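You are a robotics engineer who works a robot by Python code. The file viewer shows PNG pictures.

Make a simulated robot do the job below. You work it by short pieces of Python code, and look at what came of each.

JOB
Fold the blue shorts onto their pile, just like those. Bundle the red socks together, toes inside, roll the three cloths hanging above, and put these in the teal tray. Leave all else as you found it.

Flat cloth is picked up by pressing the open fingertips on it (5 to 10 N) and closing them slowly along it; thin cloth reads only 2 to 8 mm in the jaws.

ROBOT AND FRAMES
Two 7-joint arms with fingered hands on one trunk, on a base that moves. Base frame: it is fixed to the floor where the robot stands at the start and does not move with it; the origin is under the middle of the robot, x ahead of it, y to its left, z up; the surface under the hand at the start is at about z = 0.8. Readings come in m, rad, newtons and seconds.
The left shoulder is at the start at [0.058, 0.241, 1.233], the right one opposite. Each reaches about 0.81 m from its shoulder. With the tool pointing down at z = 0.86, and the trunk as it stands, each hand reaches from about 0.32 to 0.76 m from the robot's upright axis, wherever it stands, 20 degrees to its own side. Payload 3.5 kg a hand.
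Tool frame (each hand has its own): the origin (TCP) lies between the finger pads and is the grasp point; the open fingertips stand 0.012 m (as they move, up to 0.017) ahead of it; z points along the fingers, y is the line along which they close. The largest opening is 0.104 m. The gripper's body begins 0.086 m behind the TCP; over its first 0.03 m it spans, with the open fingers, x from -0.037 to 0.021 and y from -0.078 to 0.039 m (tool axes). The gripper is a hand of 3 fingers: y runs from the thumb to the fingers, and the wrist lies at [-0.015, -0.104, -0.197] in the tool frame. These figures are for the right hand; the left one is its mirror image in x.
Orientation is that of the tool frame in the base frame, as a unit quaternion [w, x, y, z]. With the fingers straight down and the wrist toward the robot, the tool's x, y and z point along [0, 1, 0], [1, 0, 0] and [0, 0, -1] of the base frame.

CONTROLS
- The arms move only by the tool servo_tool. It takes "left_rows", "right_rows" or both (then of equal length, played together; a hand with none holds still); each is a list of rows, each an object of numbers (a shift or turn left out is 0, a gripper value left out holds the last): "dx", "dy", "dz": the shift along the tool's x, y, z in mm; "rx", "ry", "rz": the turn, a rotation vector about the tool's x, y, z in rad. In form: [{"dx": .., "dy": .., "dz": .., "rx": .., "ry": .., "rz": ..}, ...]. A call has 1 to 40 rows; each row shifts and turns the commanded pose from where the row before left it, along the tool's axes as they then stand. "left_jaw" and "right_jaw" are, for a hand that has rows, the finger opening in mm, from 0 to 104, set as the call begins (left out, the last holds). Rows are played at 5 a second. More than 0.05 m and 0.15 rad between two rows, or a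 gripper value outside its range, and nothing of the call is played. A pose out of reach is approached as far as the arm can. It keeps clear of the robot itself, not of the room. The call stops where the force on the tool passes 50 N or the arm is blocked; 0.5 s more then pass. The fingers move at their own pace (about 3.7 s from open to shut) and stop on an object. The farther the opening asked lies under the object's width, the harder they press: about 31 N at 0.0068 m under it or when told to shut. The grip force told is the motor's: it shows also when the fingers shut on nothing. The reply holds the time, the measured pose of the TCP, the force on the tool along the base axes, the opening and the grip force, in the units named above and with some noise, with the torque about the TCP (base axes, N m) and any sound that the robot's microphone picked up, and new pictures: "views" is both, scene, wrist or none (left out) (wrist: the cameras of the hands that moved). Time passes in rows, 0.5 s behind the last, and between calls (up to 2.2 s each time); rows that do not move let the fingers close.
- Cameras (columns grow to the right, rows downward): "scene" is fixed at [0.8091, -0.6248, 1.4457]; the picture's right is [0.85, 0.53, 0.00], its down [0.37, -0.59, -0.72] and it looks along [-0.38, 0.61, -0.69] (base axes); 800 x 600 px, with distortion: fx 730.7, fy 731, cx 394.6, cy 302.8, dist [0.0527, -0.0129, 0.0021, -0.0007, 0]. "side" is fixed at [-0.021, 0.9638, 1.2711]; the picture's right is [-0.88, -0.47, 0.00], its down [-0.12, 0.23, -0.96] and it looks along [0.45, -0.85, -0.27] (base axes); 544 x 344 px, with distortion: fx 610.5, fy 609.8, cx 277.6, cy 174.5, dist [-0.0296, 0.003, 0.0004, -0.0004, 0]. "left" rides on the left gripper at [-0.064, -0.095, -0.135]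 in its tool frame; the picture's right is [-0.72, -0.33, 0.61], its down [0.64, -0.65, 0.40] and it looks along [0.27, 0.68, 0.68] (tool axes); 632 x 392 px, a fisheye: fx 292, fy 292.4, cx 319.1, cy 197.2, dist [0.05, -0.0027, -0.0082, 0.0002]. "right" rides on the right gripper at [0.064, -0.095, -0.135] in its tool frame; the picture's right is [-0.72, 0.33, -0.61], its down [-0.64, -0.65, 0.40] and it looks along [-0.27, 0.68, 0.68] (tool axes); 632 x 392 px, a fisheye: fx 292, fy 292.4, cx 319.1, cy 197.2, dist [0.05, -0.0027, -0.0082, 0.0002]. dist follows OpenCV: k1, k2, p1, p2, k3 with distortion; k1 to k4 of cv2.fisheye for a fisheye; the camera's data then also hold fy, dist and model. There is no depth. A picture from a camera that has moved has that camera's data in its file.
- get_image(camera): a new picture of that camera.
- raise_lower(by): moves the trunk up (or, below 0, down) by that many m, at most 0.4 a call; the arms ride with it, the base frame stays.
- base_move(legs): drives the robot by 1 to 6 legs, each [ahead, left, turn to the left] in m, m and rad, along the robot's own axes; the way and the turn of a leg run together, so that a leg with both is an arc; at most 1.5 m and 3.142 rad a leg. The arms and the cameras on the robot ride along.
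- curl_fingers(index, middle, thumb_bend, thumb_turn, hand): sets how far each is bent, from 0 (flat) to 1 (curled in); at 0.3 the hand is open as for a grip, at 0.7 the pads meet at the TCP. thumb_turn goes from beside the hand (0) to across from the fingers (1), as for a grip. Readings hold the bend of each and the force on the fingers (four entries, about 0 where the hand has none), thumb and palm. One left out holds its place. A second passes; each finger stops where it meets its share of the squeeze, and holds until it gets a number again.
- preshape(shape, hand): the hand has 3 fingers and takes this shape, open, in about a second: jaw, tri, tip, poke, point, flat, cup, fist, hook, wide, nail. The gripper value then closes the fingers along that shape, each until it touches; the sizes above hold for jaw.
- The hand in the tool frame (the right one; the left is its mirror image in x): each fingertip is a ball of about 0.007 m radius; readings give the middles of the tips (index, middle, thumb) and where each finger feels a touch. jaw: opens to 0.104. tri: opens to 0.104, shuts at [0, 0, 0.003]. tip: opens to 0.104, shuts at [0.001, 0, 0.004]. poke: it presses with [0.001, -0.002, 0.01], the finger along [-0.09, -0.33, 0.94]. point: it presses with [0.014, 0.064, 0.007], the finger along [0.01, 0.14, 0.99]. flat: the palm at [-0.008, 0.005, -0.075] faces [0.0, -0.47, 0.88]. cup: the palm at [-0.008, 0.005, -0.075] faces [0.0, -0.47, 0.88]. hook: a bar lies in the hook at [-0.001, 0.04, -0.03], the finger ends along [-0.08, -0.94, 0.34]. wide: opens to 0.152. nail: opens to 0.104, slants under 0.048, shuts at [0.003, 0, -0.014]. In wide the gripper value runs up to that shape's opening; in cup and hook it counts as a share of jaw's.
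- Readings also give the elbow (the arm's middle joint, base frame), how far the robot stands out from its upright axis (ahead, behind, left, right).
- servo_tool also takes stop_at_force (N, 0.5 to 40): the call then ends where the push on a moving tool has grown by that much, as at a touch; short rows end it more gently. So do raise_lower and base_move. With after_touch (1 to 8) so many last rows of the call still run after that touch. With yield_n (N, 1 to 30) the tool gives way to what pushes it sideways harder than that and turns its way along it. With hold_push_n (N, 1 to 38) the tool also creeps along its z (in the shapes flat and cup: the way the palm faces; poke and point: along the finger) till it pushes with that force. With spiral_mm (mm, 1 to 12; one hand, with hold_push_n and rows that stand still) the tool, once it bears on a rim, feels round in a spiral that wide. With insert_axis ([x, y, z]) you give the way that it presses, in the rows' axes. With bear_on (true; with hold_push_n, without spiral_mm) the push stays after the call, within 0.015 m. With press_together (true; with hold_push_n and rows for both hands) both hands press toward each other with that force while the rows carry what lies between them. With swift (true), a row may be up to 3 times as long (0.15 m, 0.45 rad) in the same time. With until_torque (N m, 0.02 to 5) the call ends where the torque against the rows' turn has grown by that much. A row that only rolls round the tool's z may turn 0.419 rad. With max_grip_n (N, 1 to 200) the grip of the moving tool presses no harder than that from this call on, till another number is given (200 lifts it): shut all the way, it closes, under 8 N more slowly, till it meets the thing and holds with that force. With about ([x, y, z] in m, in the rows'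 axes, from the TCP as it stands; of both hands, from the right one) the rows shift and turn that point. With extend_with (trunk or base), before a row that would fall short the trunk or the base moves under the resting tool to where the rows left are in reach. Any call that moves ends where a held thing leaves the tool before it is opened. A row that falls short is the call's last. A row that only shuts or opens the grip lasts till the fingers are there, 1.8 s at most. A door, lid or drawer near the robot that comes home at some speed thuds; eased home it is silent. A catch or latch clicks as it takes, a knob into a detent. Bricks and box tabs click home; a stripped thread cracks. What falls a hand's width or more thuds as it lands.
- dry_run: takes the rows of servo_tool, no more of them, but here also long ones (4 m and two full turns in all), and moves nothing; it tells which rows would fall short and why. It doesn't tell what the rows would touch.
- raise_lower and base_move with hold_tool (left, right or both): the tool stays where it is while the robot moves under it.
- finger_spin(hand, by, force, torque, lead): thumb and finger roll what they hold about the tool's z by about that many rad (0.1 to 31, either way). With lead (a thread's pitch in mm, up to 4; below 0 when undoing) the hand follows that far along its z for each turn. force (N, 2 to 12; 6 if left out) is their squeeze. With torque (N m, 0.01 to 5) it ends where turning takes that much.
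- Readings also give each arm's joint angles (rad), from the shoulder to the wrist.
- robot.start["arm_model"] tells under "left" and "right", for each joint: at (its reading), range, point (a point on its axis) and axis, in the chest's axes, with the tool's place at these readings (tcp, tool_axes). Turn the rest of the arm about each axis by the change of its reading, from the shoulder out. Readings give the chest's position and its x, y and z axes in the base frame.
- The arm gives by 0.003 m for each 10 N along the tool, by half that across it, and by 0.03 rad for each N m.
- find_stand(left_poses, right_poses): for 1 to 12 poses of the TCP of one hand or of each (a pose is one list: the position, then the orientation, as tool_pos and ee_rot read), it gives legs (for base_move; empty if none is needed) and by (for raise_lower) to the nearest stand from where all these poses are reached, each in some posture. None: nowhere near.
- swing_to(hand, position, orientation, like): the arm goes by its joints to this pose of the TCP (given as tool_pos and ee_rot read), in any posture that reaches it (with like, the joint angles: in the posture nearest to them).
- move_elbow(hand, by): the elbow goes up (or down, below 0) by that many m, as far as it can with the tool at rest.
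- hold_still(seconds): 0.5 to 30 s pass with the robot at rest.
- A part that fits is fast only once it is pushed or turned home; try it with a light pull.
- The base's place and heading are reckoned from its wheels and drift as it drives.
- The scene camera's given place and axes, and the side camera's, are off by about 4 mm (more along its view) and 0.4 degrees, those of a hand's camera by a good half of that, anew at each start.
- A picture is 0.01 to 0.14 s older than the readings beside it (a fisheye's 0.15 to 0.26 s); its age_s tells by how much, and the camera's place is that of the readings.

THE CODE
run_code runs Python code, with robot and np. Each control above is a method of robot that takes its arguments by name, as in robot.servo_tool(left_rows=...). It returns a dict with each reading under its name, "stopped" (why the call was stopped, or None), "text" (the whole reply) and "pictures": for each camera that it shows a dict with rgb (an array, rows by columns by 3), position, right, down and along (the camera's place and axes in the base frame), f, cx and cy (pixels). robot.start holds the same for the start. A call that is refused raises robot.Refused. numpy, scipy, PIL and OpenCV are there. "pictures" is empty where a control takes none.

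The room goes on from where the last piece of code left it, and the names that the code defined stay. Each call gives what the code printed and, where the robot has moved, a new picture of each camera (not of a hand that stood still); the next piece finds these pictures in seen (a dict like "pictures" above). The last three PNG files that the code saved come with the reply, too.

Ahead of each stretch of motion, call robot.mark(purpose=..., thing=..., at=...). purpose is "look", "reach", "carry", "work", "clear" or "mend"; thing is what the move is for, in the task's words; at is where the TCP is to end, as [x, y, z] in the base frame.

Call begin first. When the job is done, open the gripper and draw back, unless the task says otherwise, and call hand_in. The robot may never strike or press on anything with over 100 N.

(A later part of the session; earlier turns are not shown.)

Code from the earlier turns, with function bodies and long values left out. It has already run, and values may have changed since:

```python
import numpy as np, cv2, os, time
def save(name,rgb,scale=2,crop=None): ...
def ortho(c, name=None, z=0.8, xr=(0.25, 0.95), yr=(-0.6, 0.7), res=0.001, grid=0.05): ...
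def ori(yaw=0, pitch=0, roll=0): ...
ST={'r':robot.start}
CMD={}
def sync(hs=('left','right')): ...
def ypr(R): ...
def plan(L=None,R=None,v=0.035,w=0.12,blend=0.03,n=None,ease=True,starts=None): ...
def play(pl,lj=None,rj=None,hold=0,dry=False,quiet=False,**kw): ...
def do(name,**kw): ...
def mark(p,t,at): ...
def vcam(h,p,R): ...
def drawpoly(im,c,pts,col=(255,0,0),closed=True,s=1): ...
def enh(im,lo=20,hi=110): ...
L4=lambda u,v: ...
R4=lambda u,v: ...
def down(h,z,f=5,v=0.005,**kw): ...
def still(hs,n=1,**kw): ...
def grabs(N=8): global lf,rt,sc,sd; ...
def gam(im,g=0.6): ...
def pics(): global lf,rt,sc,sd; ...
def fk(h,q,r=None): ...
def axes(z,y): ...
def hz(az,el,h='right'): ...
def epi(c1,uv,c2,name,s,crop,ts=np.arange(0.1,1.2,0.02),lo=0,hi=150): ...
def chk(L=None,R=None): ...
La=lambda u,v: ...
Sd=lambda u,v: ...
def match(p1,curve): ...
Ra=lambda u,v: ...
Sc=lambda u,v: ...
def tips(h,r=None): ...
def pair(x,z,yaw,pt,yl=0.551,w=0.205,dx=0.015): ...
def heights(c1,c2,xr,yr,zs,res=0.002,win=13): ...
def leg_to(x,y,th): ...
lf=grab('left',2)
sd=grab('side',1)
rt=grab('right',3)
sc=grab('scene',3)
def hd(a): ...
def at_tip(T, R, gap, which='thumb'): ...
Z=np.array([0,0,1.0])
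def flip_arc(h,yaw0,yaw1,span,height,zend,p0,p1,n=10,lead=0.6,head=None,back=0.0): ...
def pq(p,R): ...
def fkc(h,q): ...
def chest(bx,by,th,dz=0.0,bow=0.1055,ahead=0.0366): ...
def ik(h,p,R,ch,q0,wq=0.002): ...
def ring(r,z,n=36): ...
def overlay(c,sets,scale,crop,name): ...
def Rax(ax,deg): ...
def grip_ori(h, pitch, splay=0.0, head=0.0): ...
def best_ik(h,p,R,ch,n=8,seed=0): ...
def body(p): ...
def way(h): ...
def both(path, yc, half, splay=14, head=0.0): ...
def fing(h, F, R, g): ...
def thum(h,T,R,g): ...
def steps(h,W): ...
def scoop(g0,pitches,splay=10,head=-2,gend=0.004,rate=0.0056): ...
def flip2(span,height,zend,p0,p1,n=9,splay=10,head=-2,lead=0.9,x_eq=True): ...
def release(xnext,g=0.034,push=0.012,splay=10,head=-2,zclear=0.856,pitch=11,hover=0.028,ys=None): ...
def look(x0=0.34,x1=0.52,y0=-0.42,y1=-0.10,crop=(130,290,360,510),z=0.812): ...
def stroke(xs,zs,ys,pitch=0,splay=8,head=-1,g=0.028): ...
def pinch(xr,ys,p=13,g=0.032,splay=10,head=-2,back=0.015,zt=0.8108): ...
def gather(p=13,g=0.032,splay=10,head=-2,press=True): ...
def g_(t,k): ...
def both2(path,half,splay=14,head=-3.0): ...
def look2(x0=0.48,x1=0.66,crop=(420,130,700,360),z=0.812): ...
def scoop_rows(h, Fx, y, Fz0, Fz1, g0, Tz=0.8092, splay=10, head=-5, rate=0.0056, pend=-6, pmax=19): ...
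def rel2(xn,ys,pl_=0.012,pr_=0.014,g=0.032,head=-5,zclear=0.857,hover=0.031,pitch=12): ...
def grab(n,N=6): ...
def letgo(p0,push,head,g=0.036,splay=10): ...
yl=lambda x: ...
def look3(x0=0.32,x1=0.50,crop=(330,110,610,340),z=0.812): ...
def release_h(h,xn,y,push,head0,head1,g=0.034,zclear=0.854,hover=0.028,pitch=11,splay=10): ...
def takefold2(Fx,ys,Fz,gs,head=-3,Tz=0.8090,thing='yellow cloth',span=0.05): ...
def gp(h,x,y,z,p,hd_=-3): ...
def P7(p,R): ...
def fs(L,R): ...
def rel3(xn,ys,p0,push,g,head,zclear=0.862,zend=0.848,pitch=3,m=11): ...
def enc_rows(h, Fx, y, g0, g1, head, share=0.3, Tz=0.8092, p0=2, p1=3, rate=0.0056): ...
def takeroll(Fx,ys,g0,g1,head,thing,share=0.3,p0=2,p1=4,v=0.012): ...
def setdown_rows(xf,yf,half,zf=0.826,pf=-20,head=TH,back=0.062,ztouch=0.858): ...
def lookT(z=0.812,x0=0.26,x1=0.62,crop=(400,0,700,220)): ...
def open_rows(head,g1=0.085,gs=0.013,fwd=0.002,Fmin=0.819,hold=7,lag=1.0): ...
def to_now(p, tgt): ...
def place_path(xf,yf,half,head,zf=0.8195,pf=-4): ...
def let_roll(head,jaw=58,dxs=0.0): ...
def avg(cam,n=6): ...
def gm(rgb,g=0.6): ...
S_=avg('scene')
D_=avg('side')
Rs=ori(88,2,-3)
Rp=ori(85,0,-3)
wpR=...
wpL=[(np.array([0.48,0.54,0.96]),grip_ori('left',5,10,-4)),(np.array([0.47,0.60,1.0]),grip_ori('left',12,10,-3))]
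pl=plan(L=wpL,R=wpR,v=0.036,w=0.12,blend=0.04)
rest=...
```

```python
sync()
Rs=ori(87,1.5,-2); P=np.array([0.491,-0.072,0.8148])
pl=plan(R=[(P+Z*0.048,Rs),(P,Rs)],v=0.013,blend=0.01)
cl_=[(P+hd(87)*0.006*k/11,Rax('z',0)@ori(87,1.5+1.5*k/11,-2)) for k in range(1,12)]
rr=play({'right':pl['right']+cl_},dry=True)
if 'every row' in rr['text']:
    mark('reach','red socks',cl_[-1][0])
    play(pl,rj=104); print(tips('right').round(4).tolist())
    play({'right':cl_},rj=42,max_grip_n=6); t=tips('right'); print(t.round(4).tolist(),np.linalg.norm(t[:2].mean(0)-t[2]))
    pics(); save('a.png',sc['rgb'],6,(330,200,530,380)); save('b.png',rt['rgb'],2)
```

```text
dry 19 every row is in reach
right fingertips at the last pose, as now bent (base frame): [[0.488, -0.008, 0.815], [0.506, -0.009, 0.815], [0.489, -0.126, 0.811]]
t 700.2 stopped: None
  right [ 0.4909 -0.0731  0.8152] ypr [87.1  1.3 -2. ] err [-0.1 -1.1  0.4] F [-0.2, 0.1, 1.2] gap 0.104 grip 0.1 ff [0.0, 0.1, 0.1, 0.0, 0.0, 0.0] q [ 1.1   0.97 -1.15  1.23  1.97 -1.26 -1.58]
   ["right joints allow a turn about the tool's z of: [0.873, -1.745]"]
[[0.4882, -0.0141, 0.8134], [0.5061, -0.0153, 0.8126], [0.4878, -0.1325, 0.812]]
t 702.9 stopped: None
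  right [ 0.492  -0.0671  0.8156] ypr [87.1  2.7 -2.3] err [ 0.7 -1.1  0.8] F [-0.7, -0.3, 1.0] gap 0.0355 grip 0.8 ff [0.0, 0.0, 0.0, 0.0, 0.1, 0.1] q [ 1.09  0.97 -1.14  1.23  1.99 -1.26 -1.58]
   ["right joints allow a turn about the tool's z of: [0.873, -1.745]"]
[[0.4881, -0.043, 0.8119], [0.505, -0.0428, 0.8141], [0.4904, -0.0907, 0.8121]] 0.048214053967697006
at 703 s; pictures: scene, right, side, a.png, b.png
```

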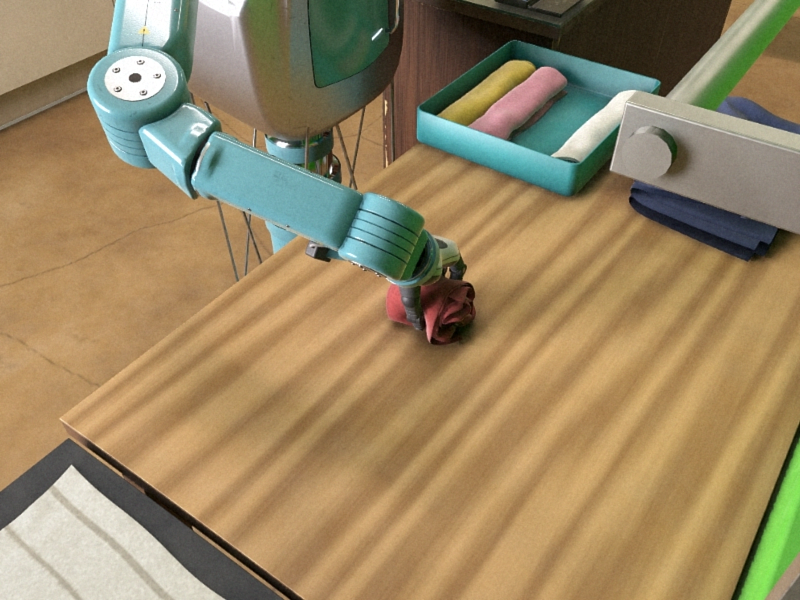

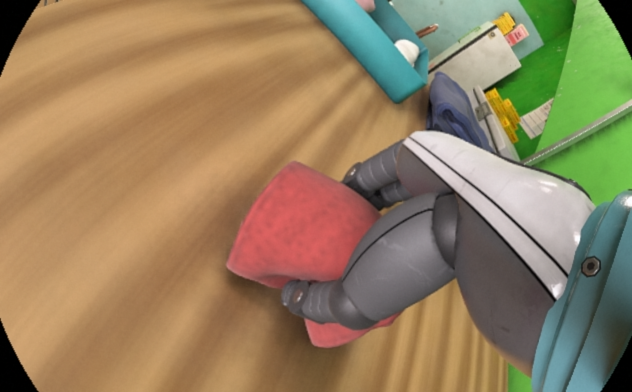

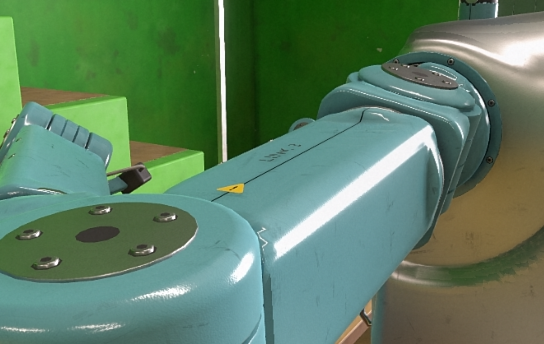

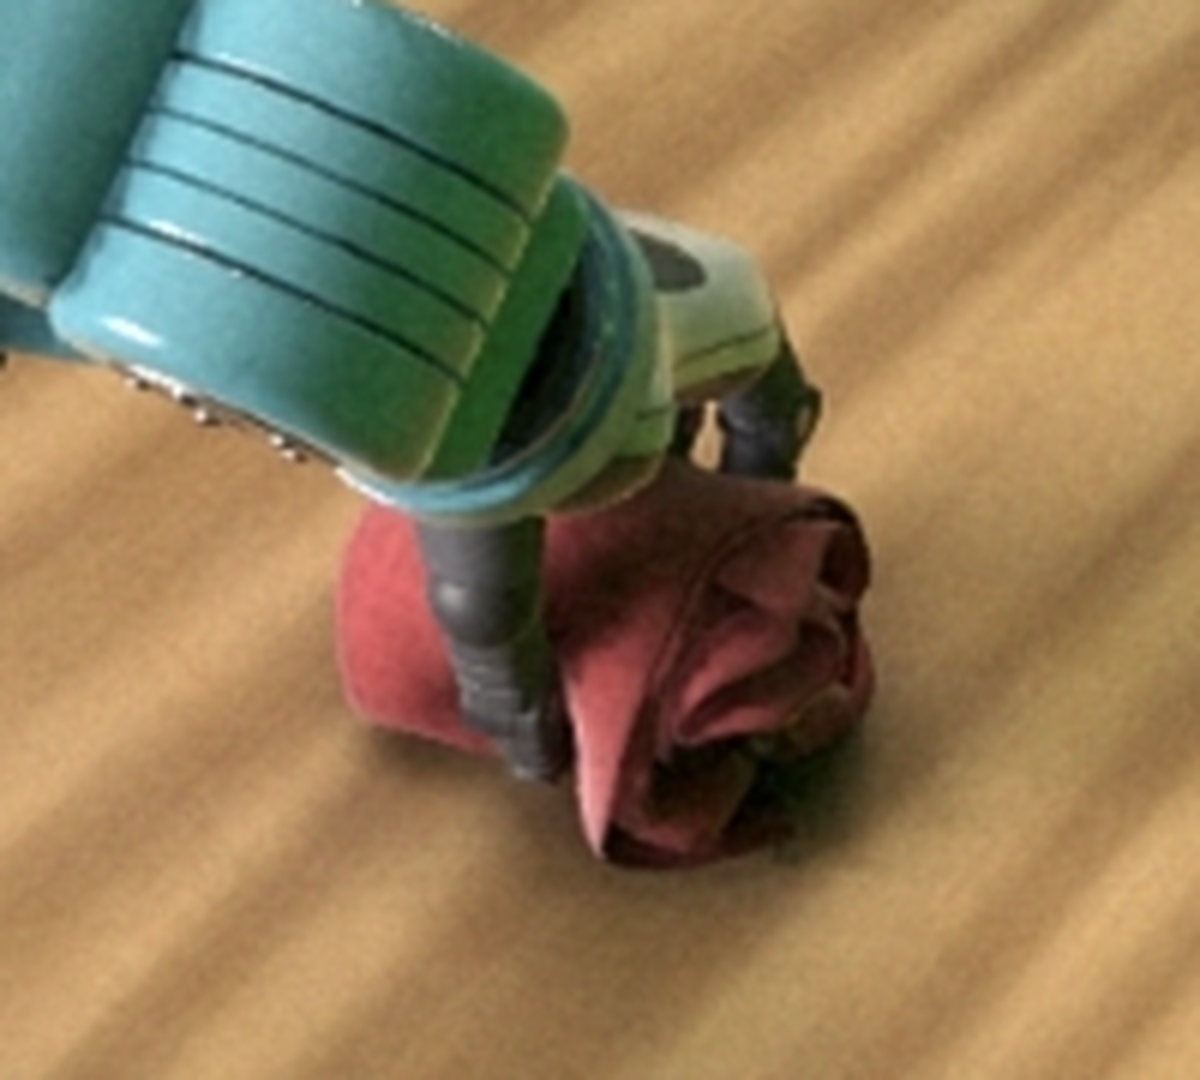

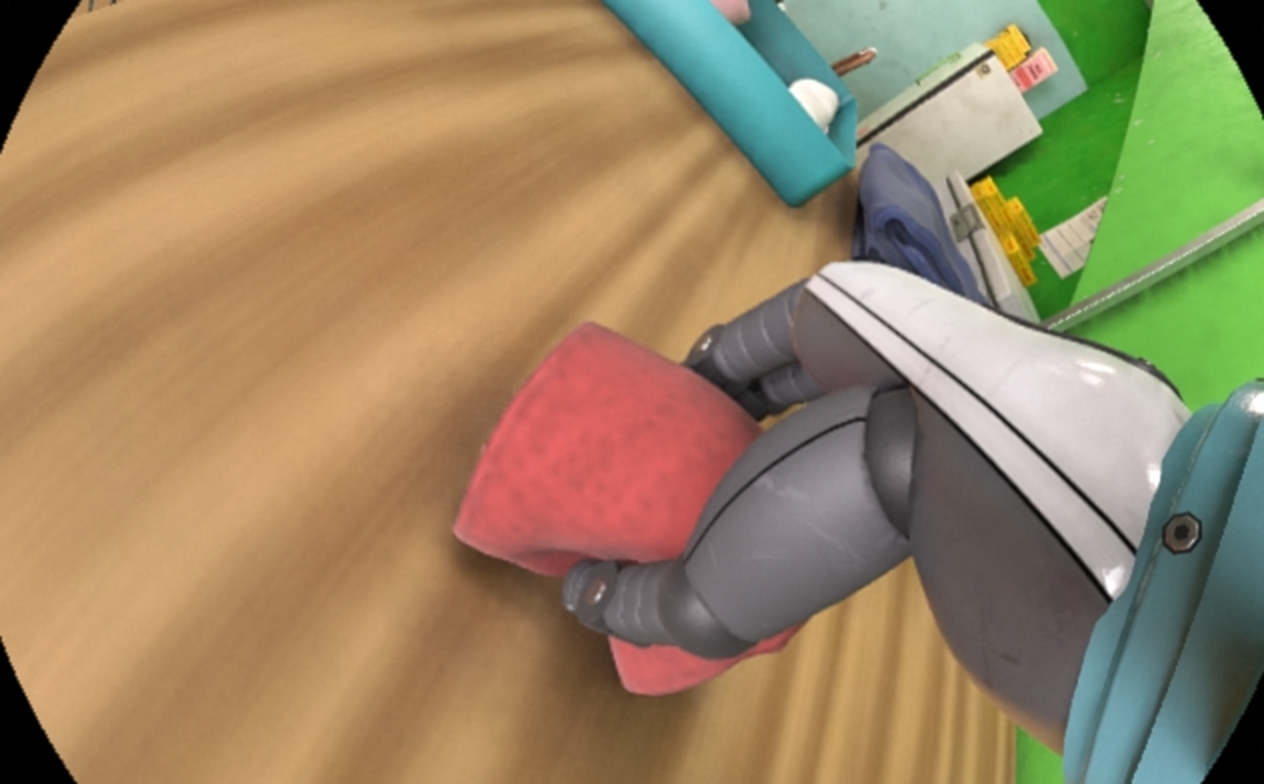

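```python
sync(); P=CMD['right'][0].copy()
Rp=ori(85,0,-2)
pl=plan(R=[(P+np.array([0,0.002,0.05]),CMD['right'][1]),(P+np.array([-0.003,0.06,0.105]),ori(86,2,-2)),(np.array([0.463,0.43,0.918]),Rp)],v=0.026,blend=0.04)
rr=play(pl,dry=True)
if 'every row' in rr['text']:
    mark('carry','red socks',[0.462,0.405,0.822])
    play(pl,rj=31); t=tips('right'); print(t.round(4).tolist(),np.linalg.norm(t[:2].mean(0)-t[2]))
    pics(); save('a.png',sc['rgb'],4.5,(400,0,700,220)); save('b.png',lf['rgb'],3,(300,60,632,392))
    ortho(rt,'o2.png',z=0.82,xr=(0.34,0.62),yr=(0.25,0.62),res=0.0004,grid=0.02)
```

```text
dry 23 every row is in reach
right fingertips at the last pose, as now bent (base frame): [[0.459, 0.454, 0.914], [0.475, 0.453, 0.916], [0.46, 0.404, 0.916]]
t 710.3 stopped: None
  right [0.4626 0.4296 0.9186] ypr [85.1  0.3 -1.7] err [-0.4 -0.4  0.6] F [-0.4, -0.3, 0.2] gap 0.0303 grip 0.8 ff [0.0, 0.1, 0.1, 0.0, 0.0, 0.0] q [ 1.42 -0.   -1.41  1.44  1.34 -1.04 -0.19]
   ["right joints allow a turn about the tool's z of: [1.92, -0.873]"]
[[0.4588, 0.4513, 0.9141], [0.4754, 0.4491, 0.9167], [0.4612, 0.4075, 0.9162]] 0.04316888346946209
at 711 s; pictures: scene, right, side, a.png, b.png, o2.png
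```

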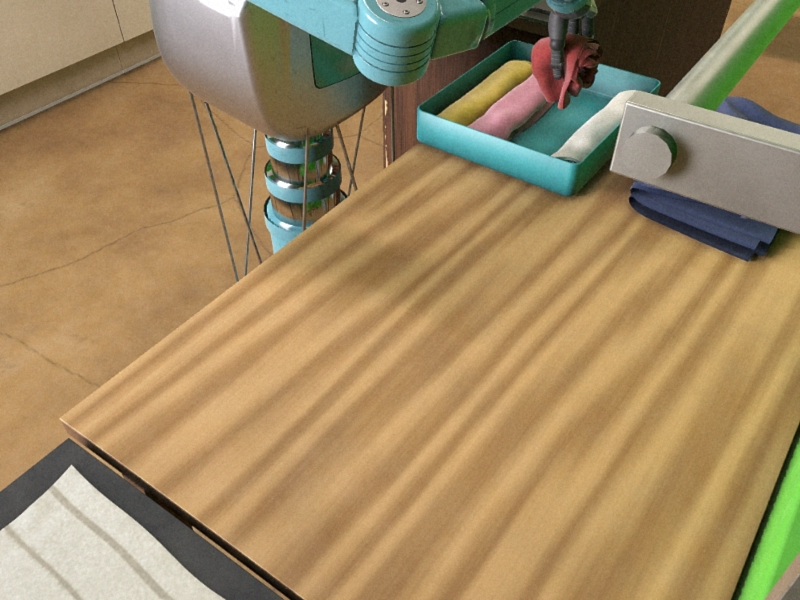

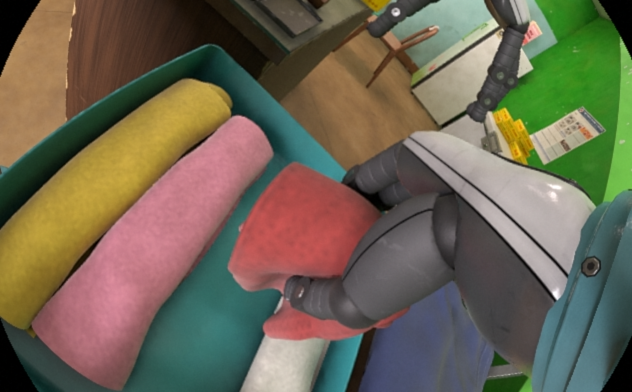

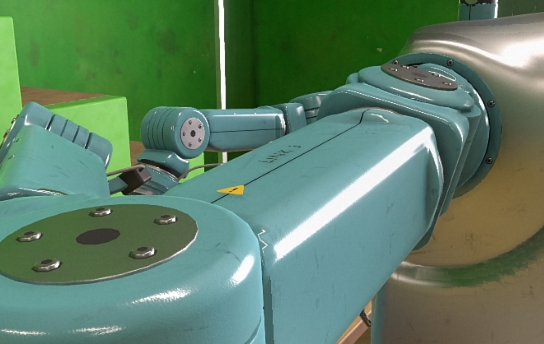

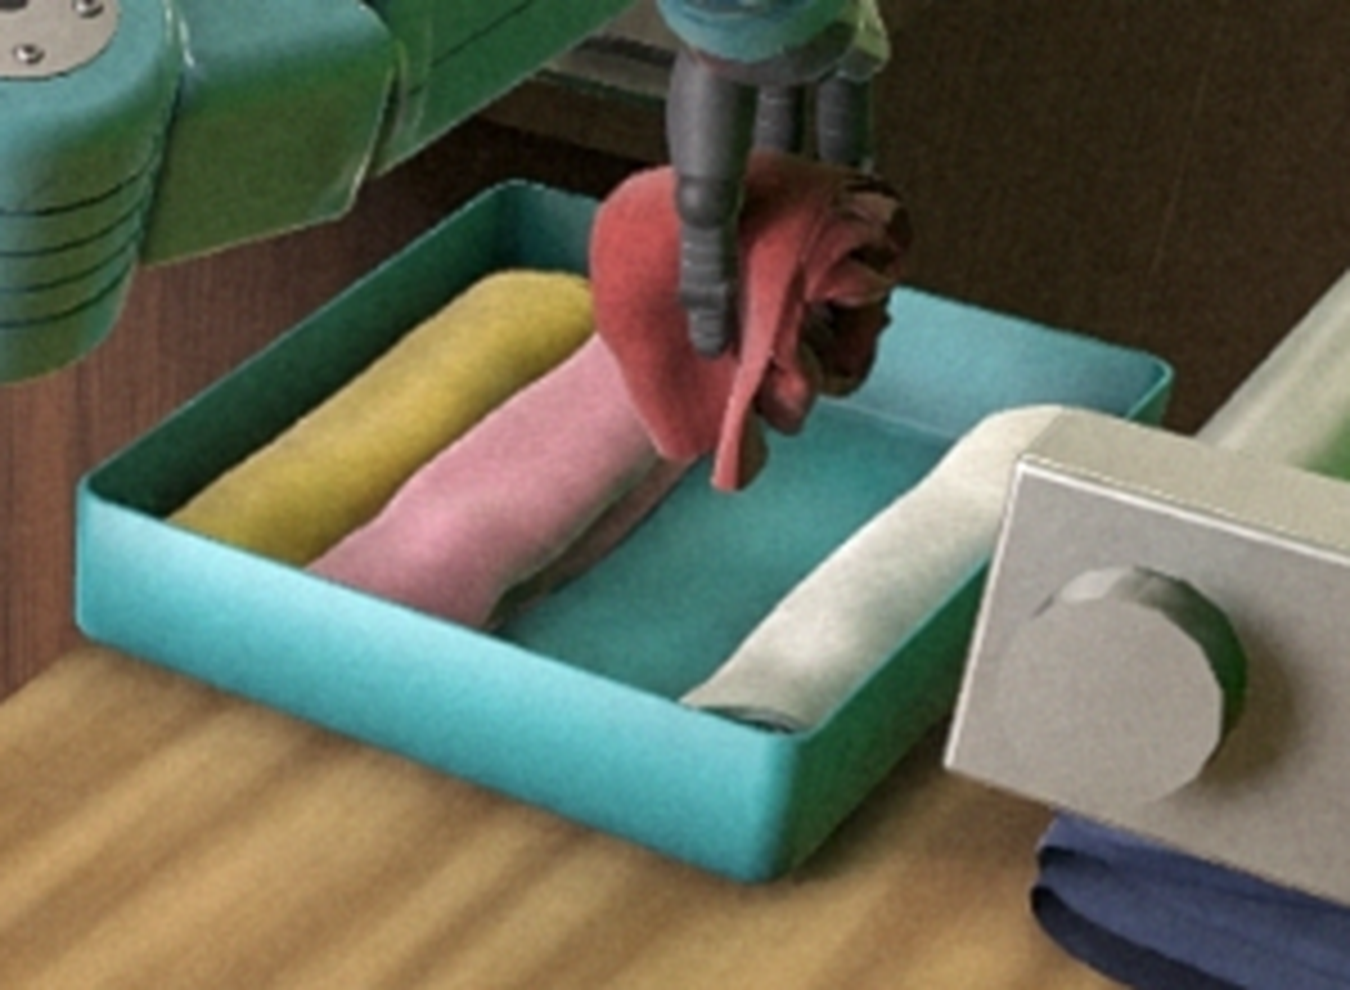

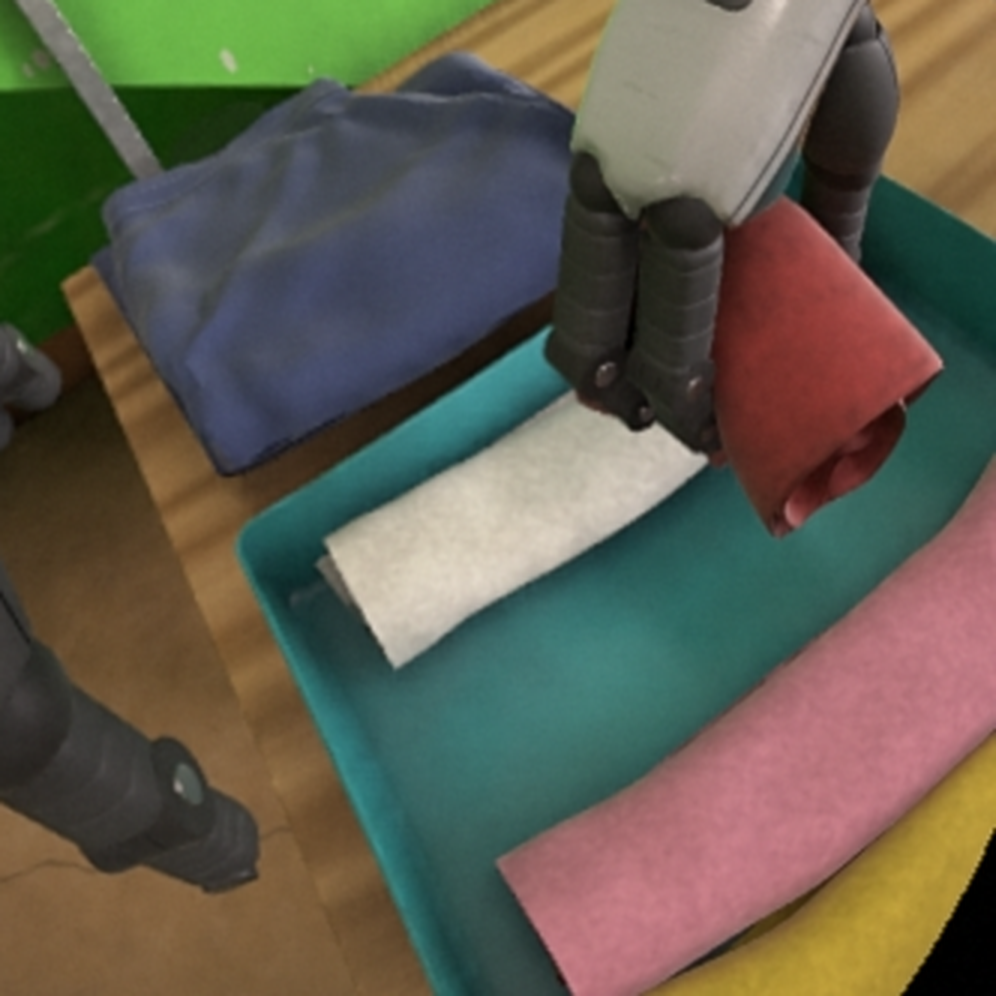

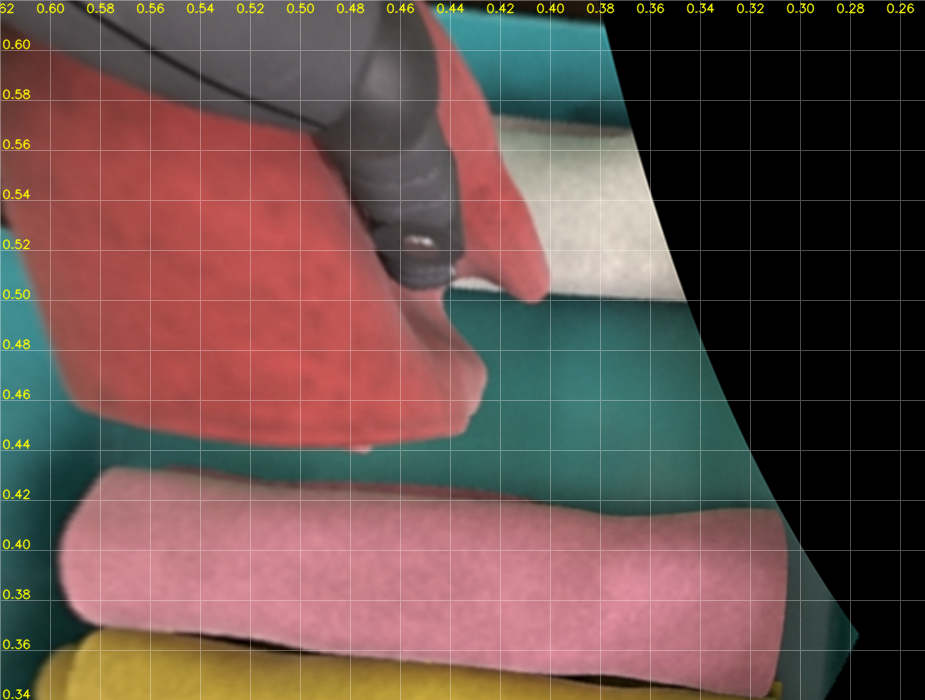

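```python
sync()
wp=[(np.array([0.4605,0.443,0.885]),ori(85,6,-2)),(np.array([0.460,0.440,0.866]),ori(85,8,-2)),(np.array([0.458,0.414,0.848]),ori(85,6,-2)),(np.array([0.456,0.386,0.830]),ori(85,0,-2)),(np.array([0.4545,0.364,0.8225]),ori(85,-5,-2))]
pl=plan(R=wp,v=0.011,w=0.07,blend=0.012)
rr=play(pl,dry=True)
if 'every row' in rr['text']:
    play(pl); t=tips('right'); print(t.round(4).tolist())
    pics(); save('a.png',sc['rgb'],4.5,(400,0,700,220)); save('b.png',lf['rgb'],3,(300,60,632,392)); save('c.png',rt['rgb'],2)
```

```text
dry 14 every row is in reach
right fingertips at the last pose, as now bent (base frame): [[0.45, 0.384, 0.817], [0.467, 0.383, 0.819], [0.452, 0.341, 0.823]]
t 715.7 stopped: None
  right [0.4546 0.3633 0.823 ] ypr [84.9 -5.3 -2.1] err [ 0.1 -0.7  0.5] F [-0.1, 0.3, 1.7] gap 0.0303 grip 0.6 ff [0.0, 0.1, 0.0, 0.0, 0.0, 0.0] q [ 1.3   0.14 -1.53  1.51  1.24 -0.98 -0.23]
   ["right joints allow a turn about the tool's z of: [2.269, -1.222]"]
[[0.4509, 0.3845, 0.8164], [0.4675, 0.3824, 0.8192], [0.453, 0.341, 0.8228]]
at 716 s; pictures: scene, right, side, a.png, b.png, c.png
```

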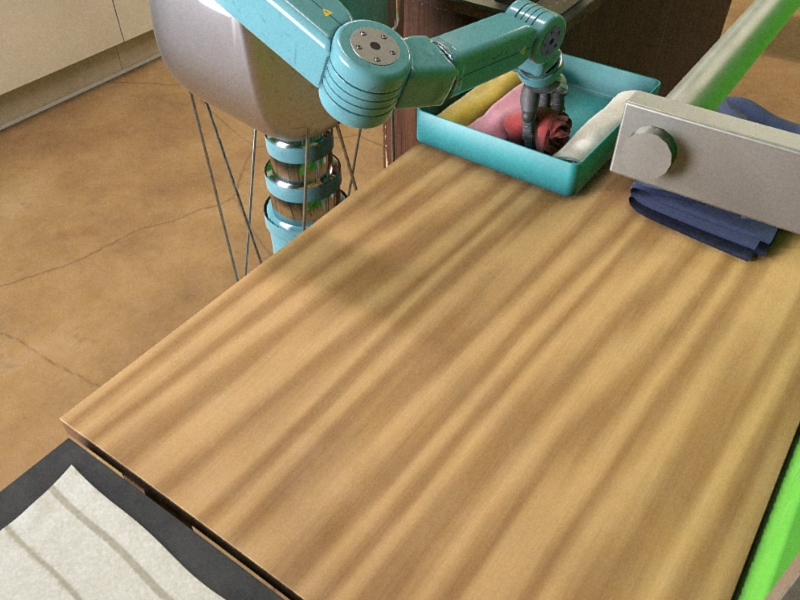

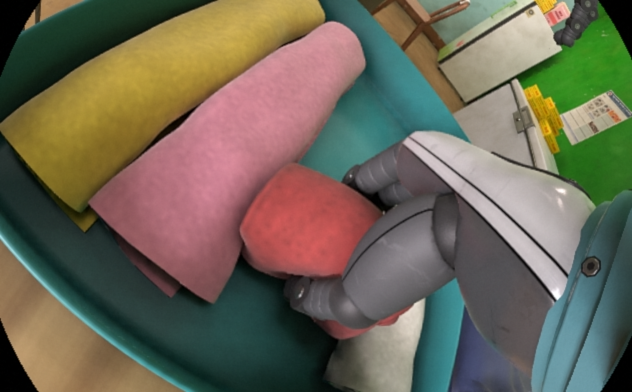

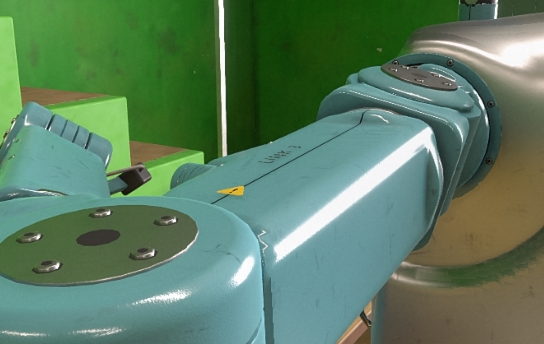

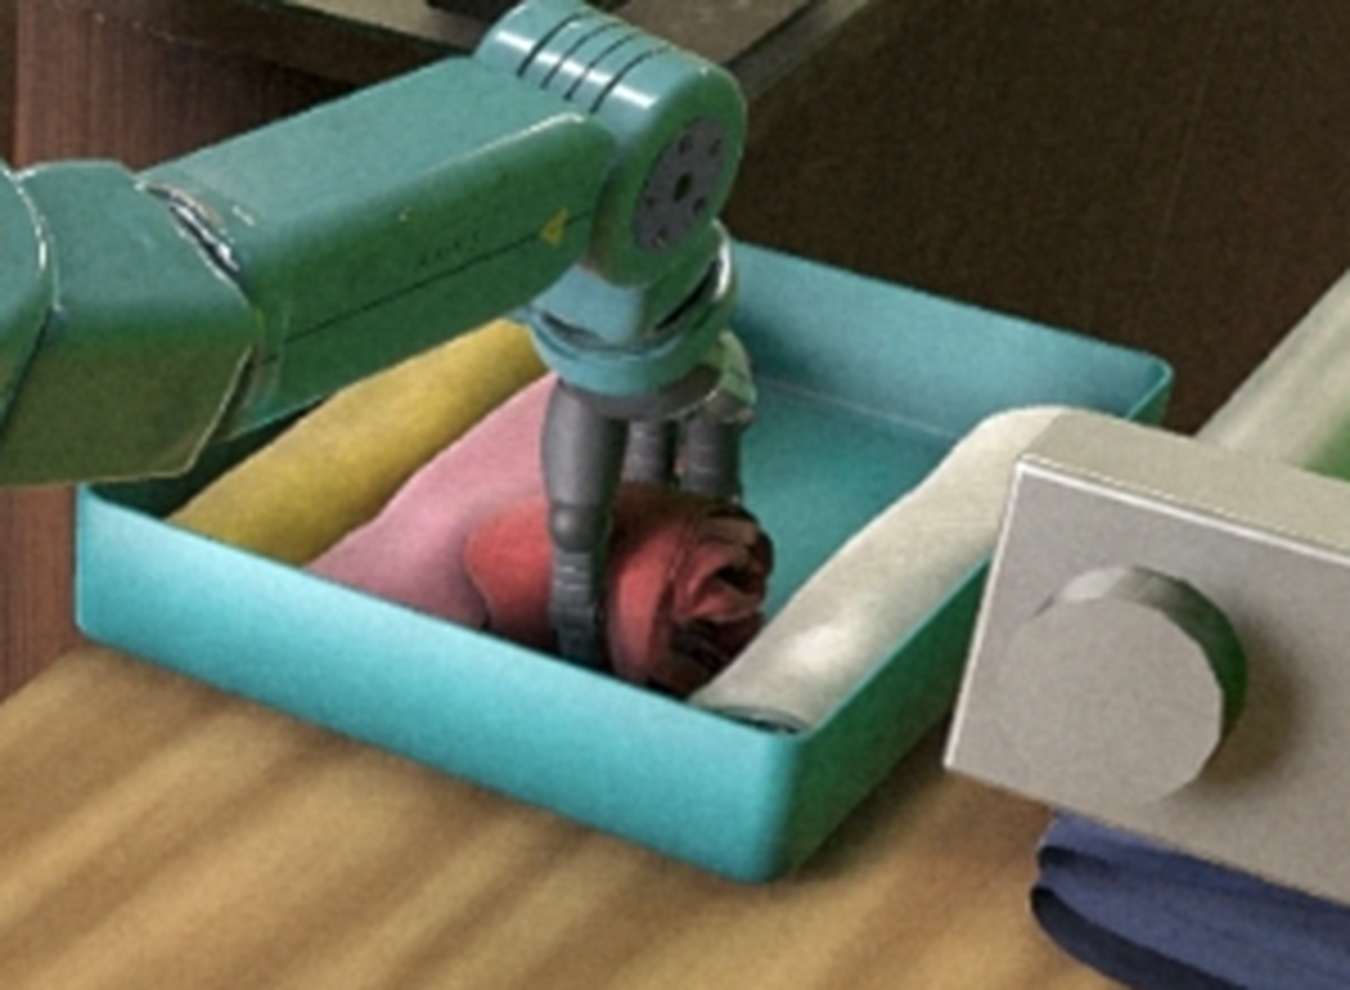

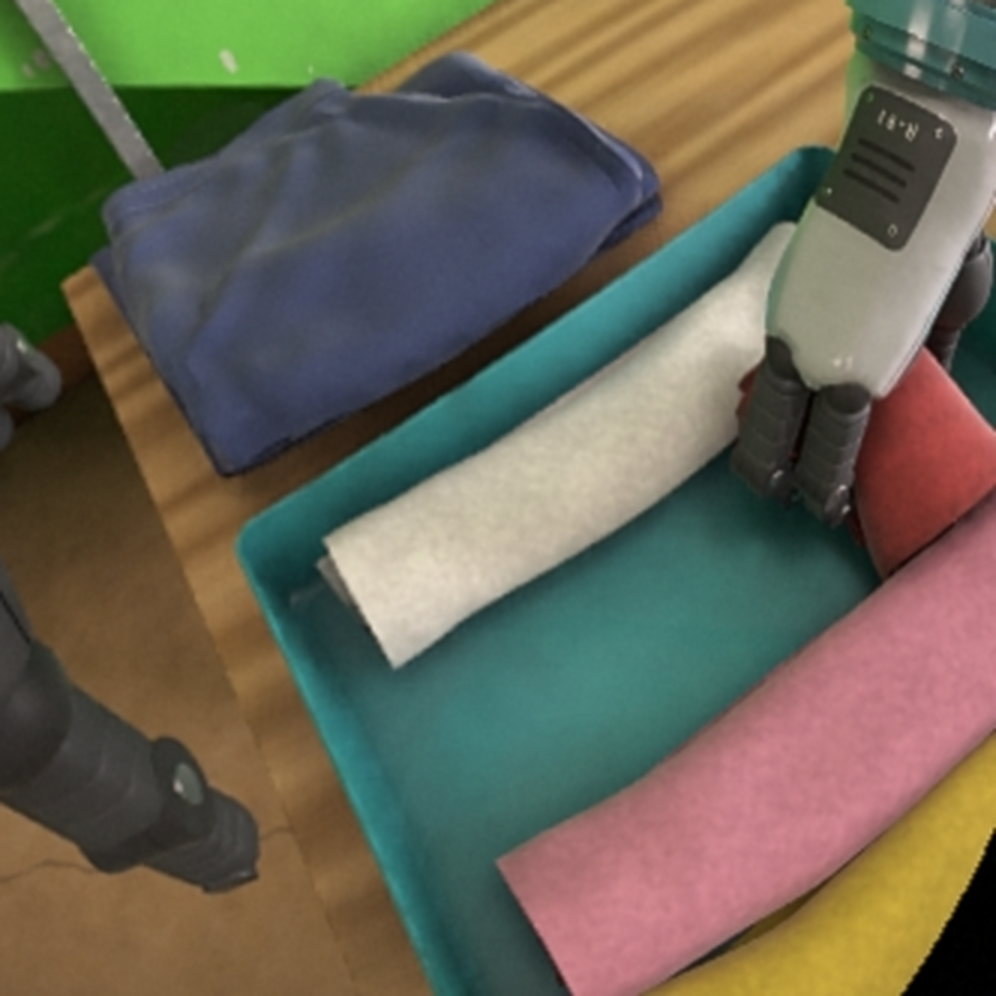

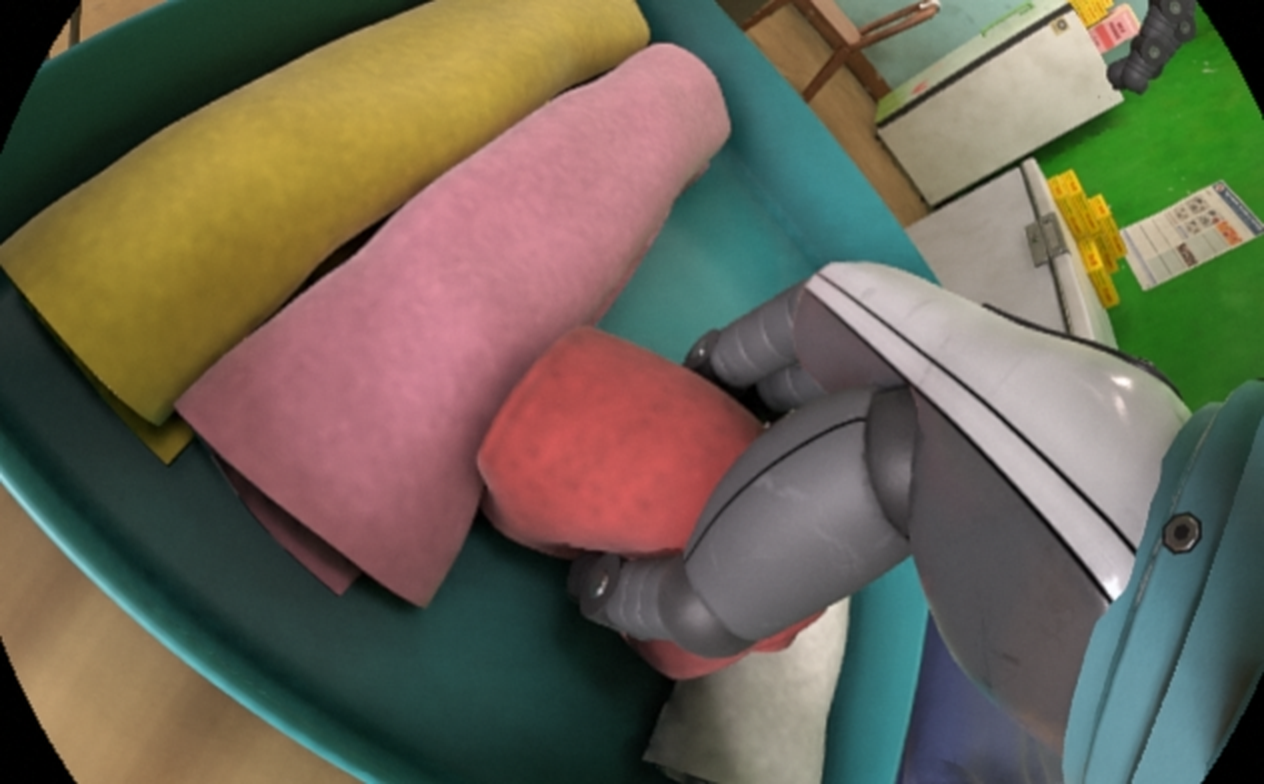

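```python
sync(); P=CMD['right'][0].copy(); v_=hd(85); W=[]
for f,dz,p in ((0.15,0.001,-4.5),(0.3,0.001,-3.8),(0.42,0.001,-3.2),(0.54,0.001,-2.7),(0.64,0.001,-2.3),(0.74,0.001,-2),(0.82,0.001,-1.7),(0.9,0.001,-1.5),(0.96,0.001,-1.3),(1,0.002,-1),(1,0.004,-1),(1,0.009,-1),(1,0.019,-1),(1,0.033,-1),(1,0.050,0),(1,0.067,0),(1,0.081,0),(1,0.089,0)):
    W.append((P+v_*0.011*f+Z*dz,ori(85,p,-2)))
rr=play({'right':W},dry=True)
if 'every row' in rr['text']:
    mark('clear','red socks',W[-1][0])
    play({'right':W},rj=104); print(tips('right').round(4).tolist())
    pics(); save('a.png',sc['rgb'],4.5,(400,0,700,220)); save('b.png',lf['rgb'],3,(300,60,632,392)); save('c.png',rt['rgb'],2)
```

```text
dry 18 every row is in reach
right fingertips at the last pose, as now bent (base frame): [[0.451, 0.396, 0.908], [0.468, 0.394, 0.91], [0.454, 0.353, 0.91]]
t 721.9 stopped: None
  right [0.4553 0.374  0.9116] ypr [85.   0.1 -2.1] err [-0.3 -0.3 -0.4] F [-0.1, -0.6, 0.0] gap 0.1017 grip 0.0 ff [0.0, 0.0, 0.0, 0.0, 0.0, 0.0] q [ 1.4   0.18 -1.42  1.63  1.34 -1.03 -0.18]
   ["right joints allow a turn about the tool's z of: [2.443, -1.396]"]
[[0.4542, 0.4319, 0.9086], [0.4716, 0.4315, 0.9082], [0.4505, 0.3145, 0.9098]]
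at 722 s; pictures: scene, right, side, a.png, b.png, c.png
```

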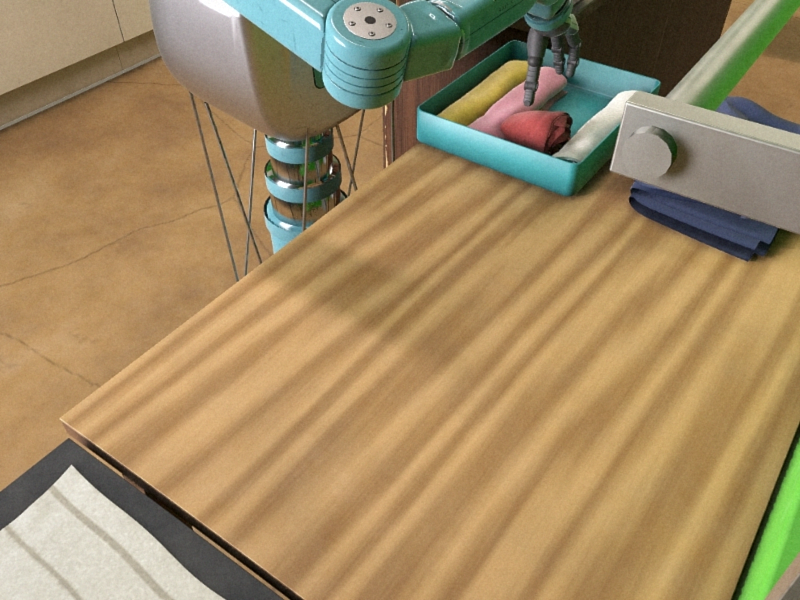

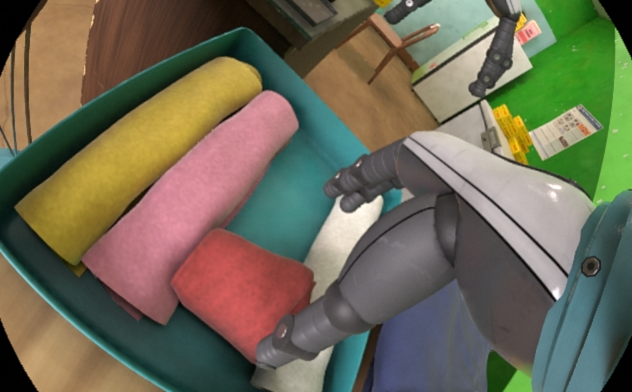

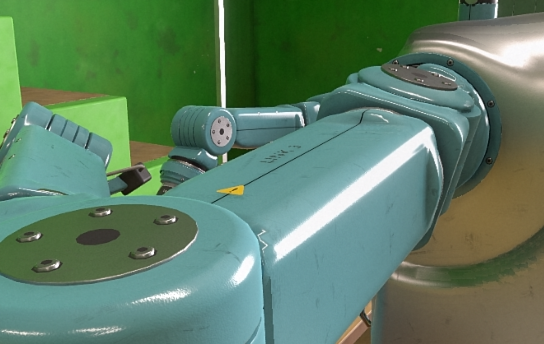

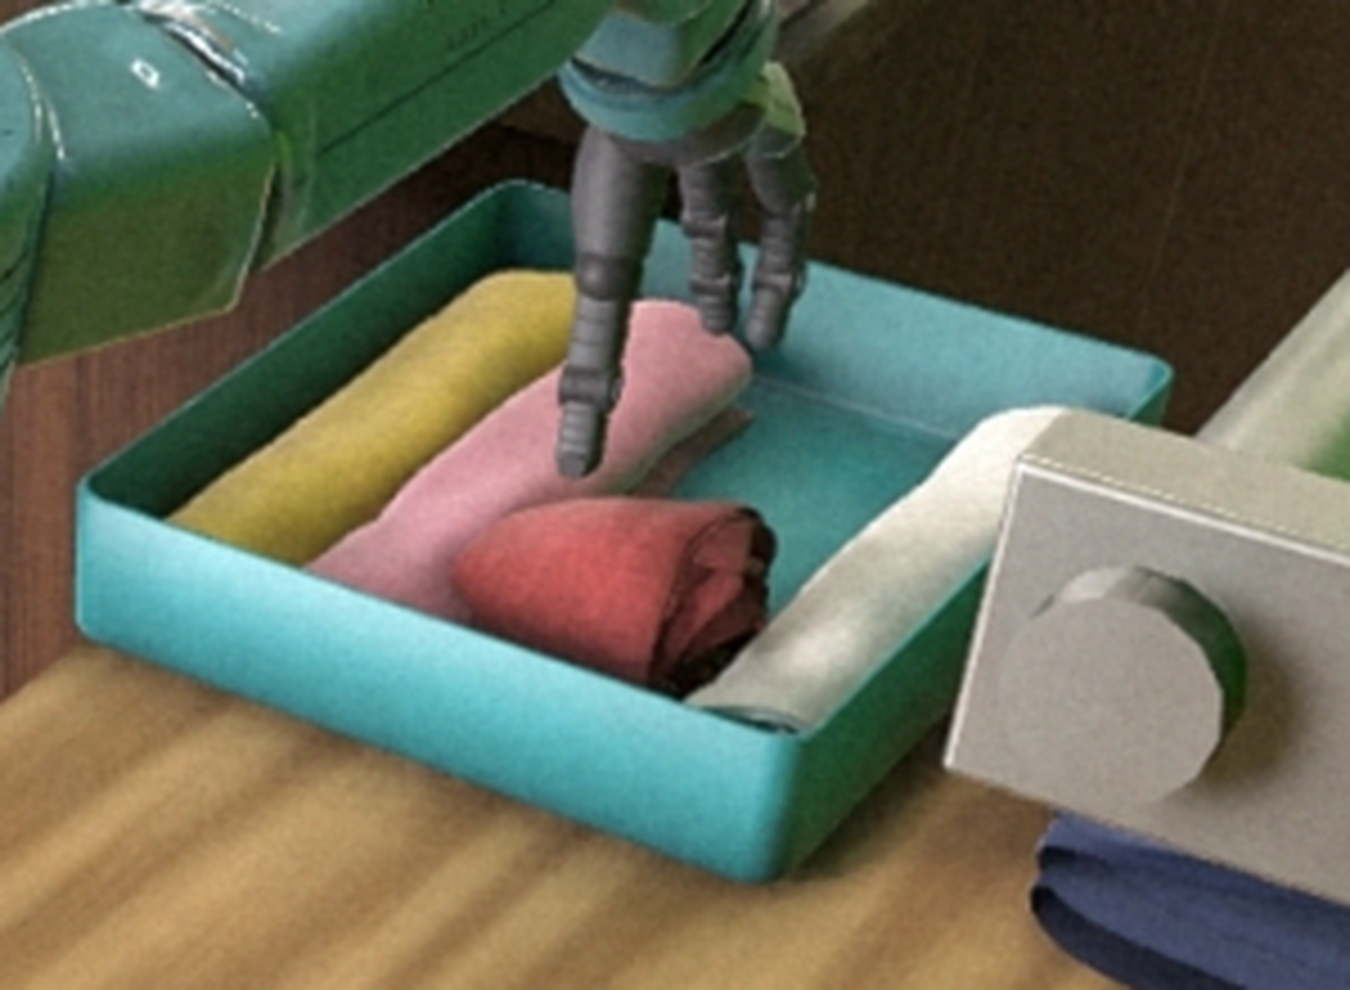

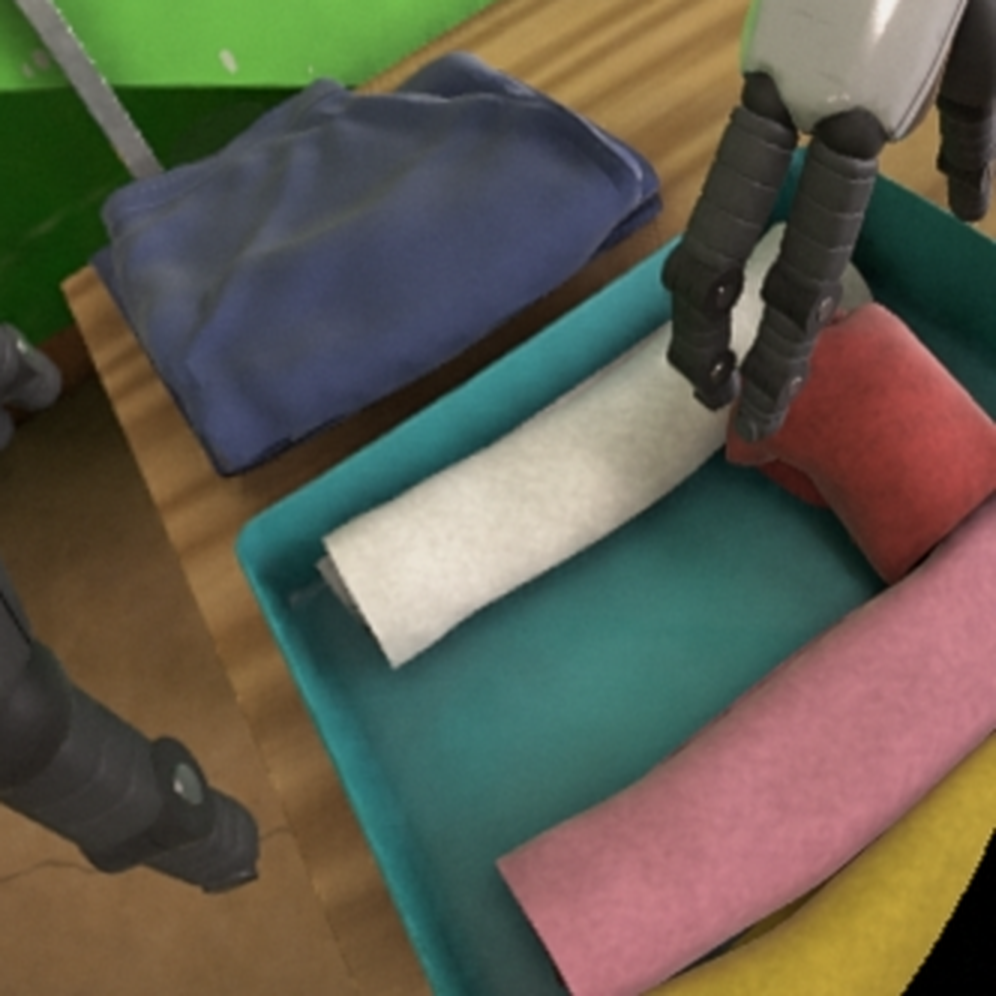

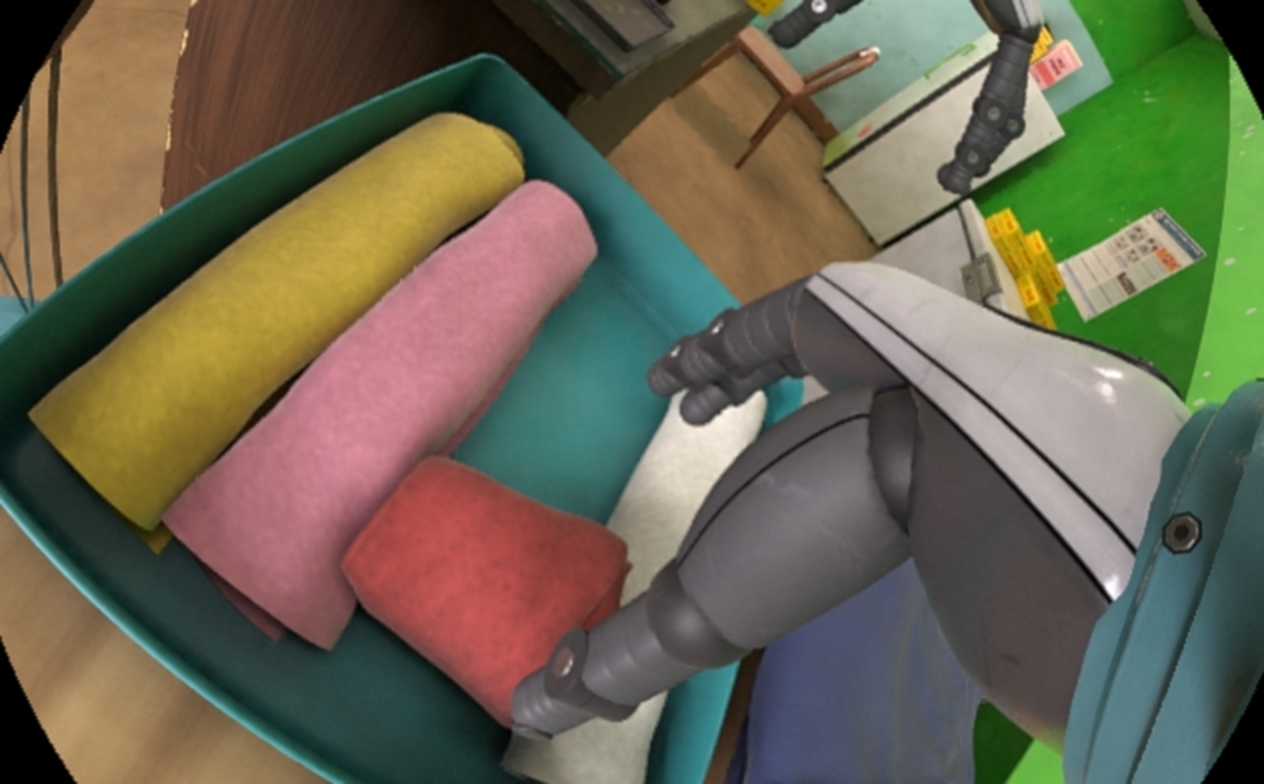

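```python
sync()
wp=[(np.array([0.452,0.34,0.96]),ori(80,3,-2)),(np.array([0.44,0.14,1.0]),ori(55,10,0))]
pl=plan(R=wp,v=0.03,blend=0.04)
rr=play(pl,dry=True)
if 'every row' in rr['text']:
    mark('clear','red socks',wp[-1][0])
    play(pl,rj=104)
S_=avg('scene',4); L_=avg('left',3); R_2=avg('right',3)
save('a.png',gm(S_['rgb'],0.85),3.4,(400,20,800,290))
ortho(L_,'o1.png',z=0.83,xr=(0.30,0.95),yr=(0.18,0.68),res=0.0006,grid=0.05)
save('c.png',gm(R_2['rgb'],0.85),3.5,(120,0,480,260))
```

```text
dry 10 every row is in reach
right fingertips at the last pose, as now bent (base frame): [[0.469, 0.191, 1.008], [0.483, 0.182, 1.007], [0.407, 0.092, 0.988]]
t 726.5 stopped: None
  right [0.4411 0.1397 1.0006] ypr [55.  10.1  0.4] err [ 1.1 -0.3  0.6] F [-0.4, -0.3, 0.0] gap 0.1017 grip 0.0 ff [0.0, 0.0, 0.0, 0.1, 0.1, 0.0] q [ 1.37  1.07 -1.17  2.26  1.4  -0.93  0.15]
   ["right joints allow a turn about the tool's z of: [2.443, -3.316]"]
at 727 s; pictures: scene, right, side, a.png, o1.png, c.png
```

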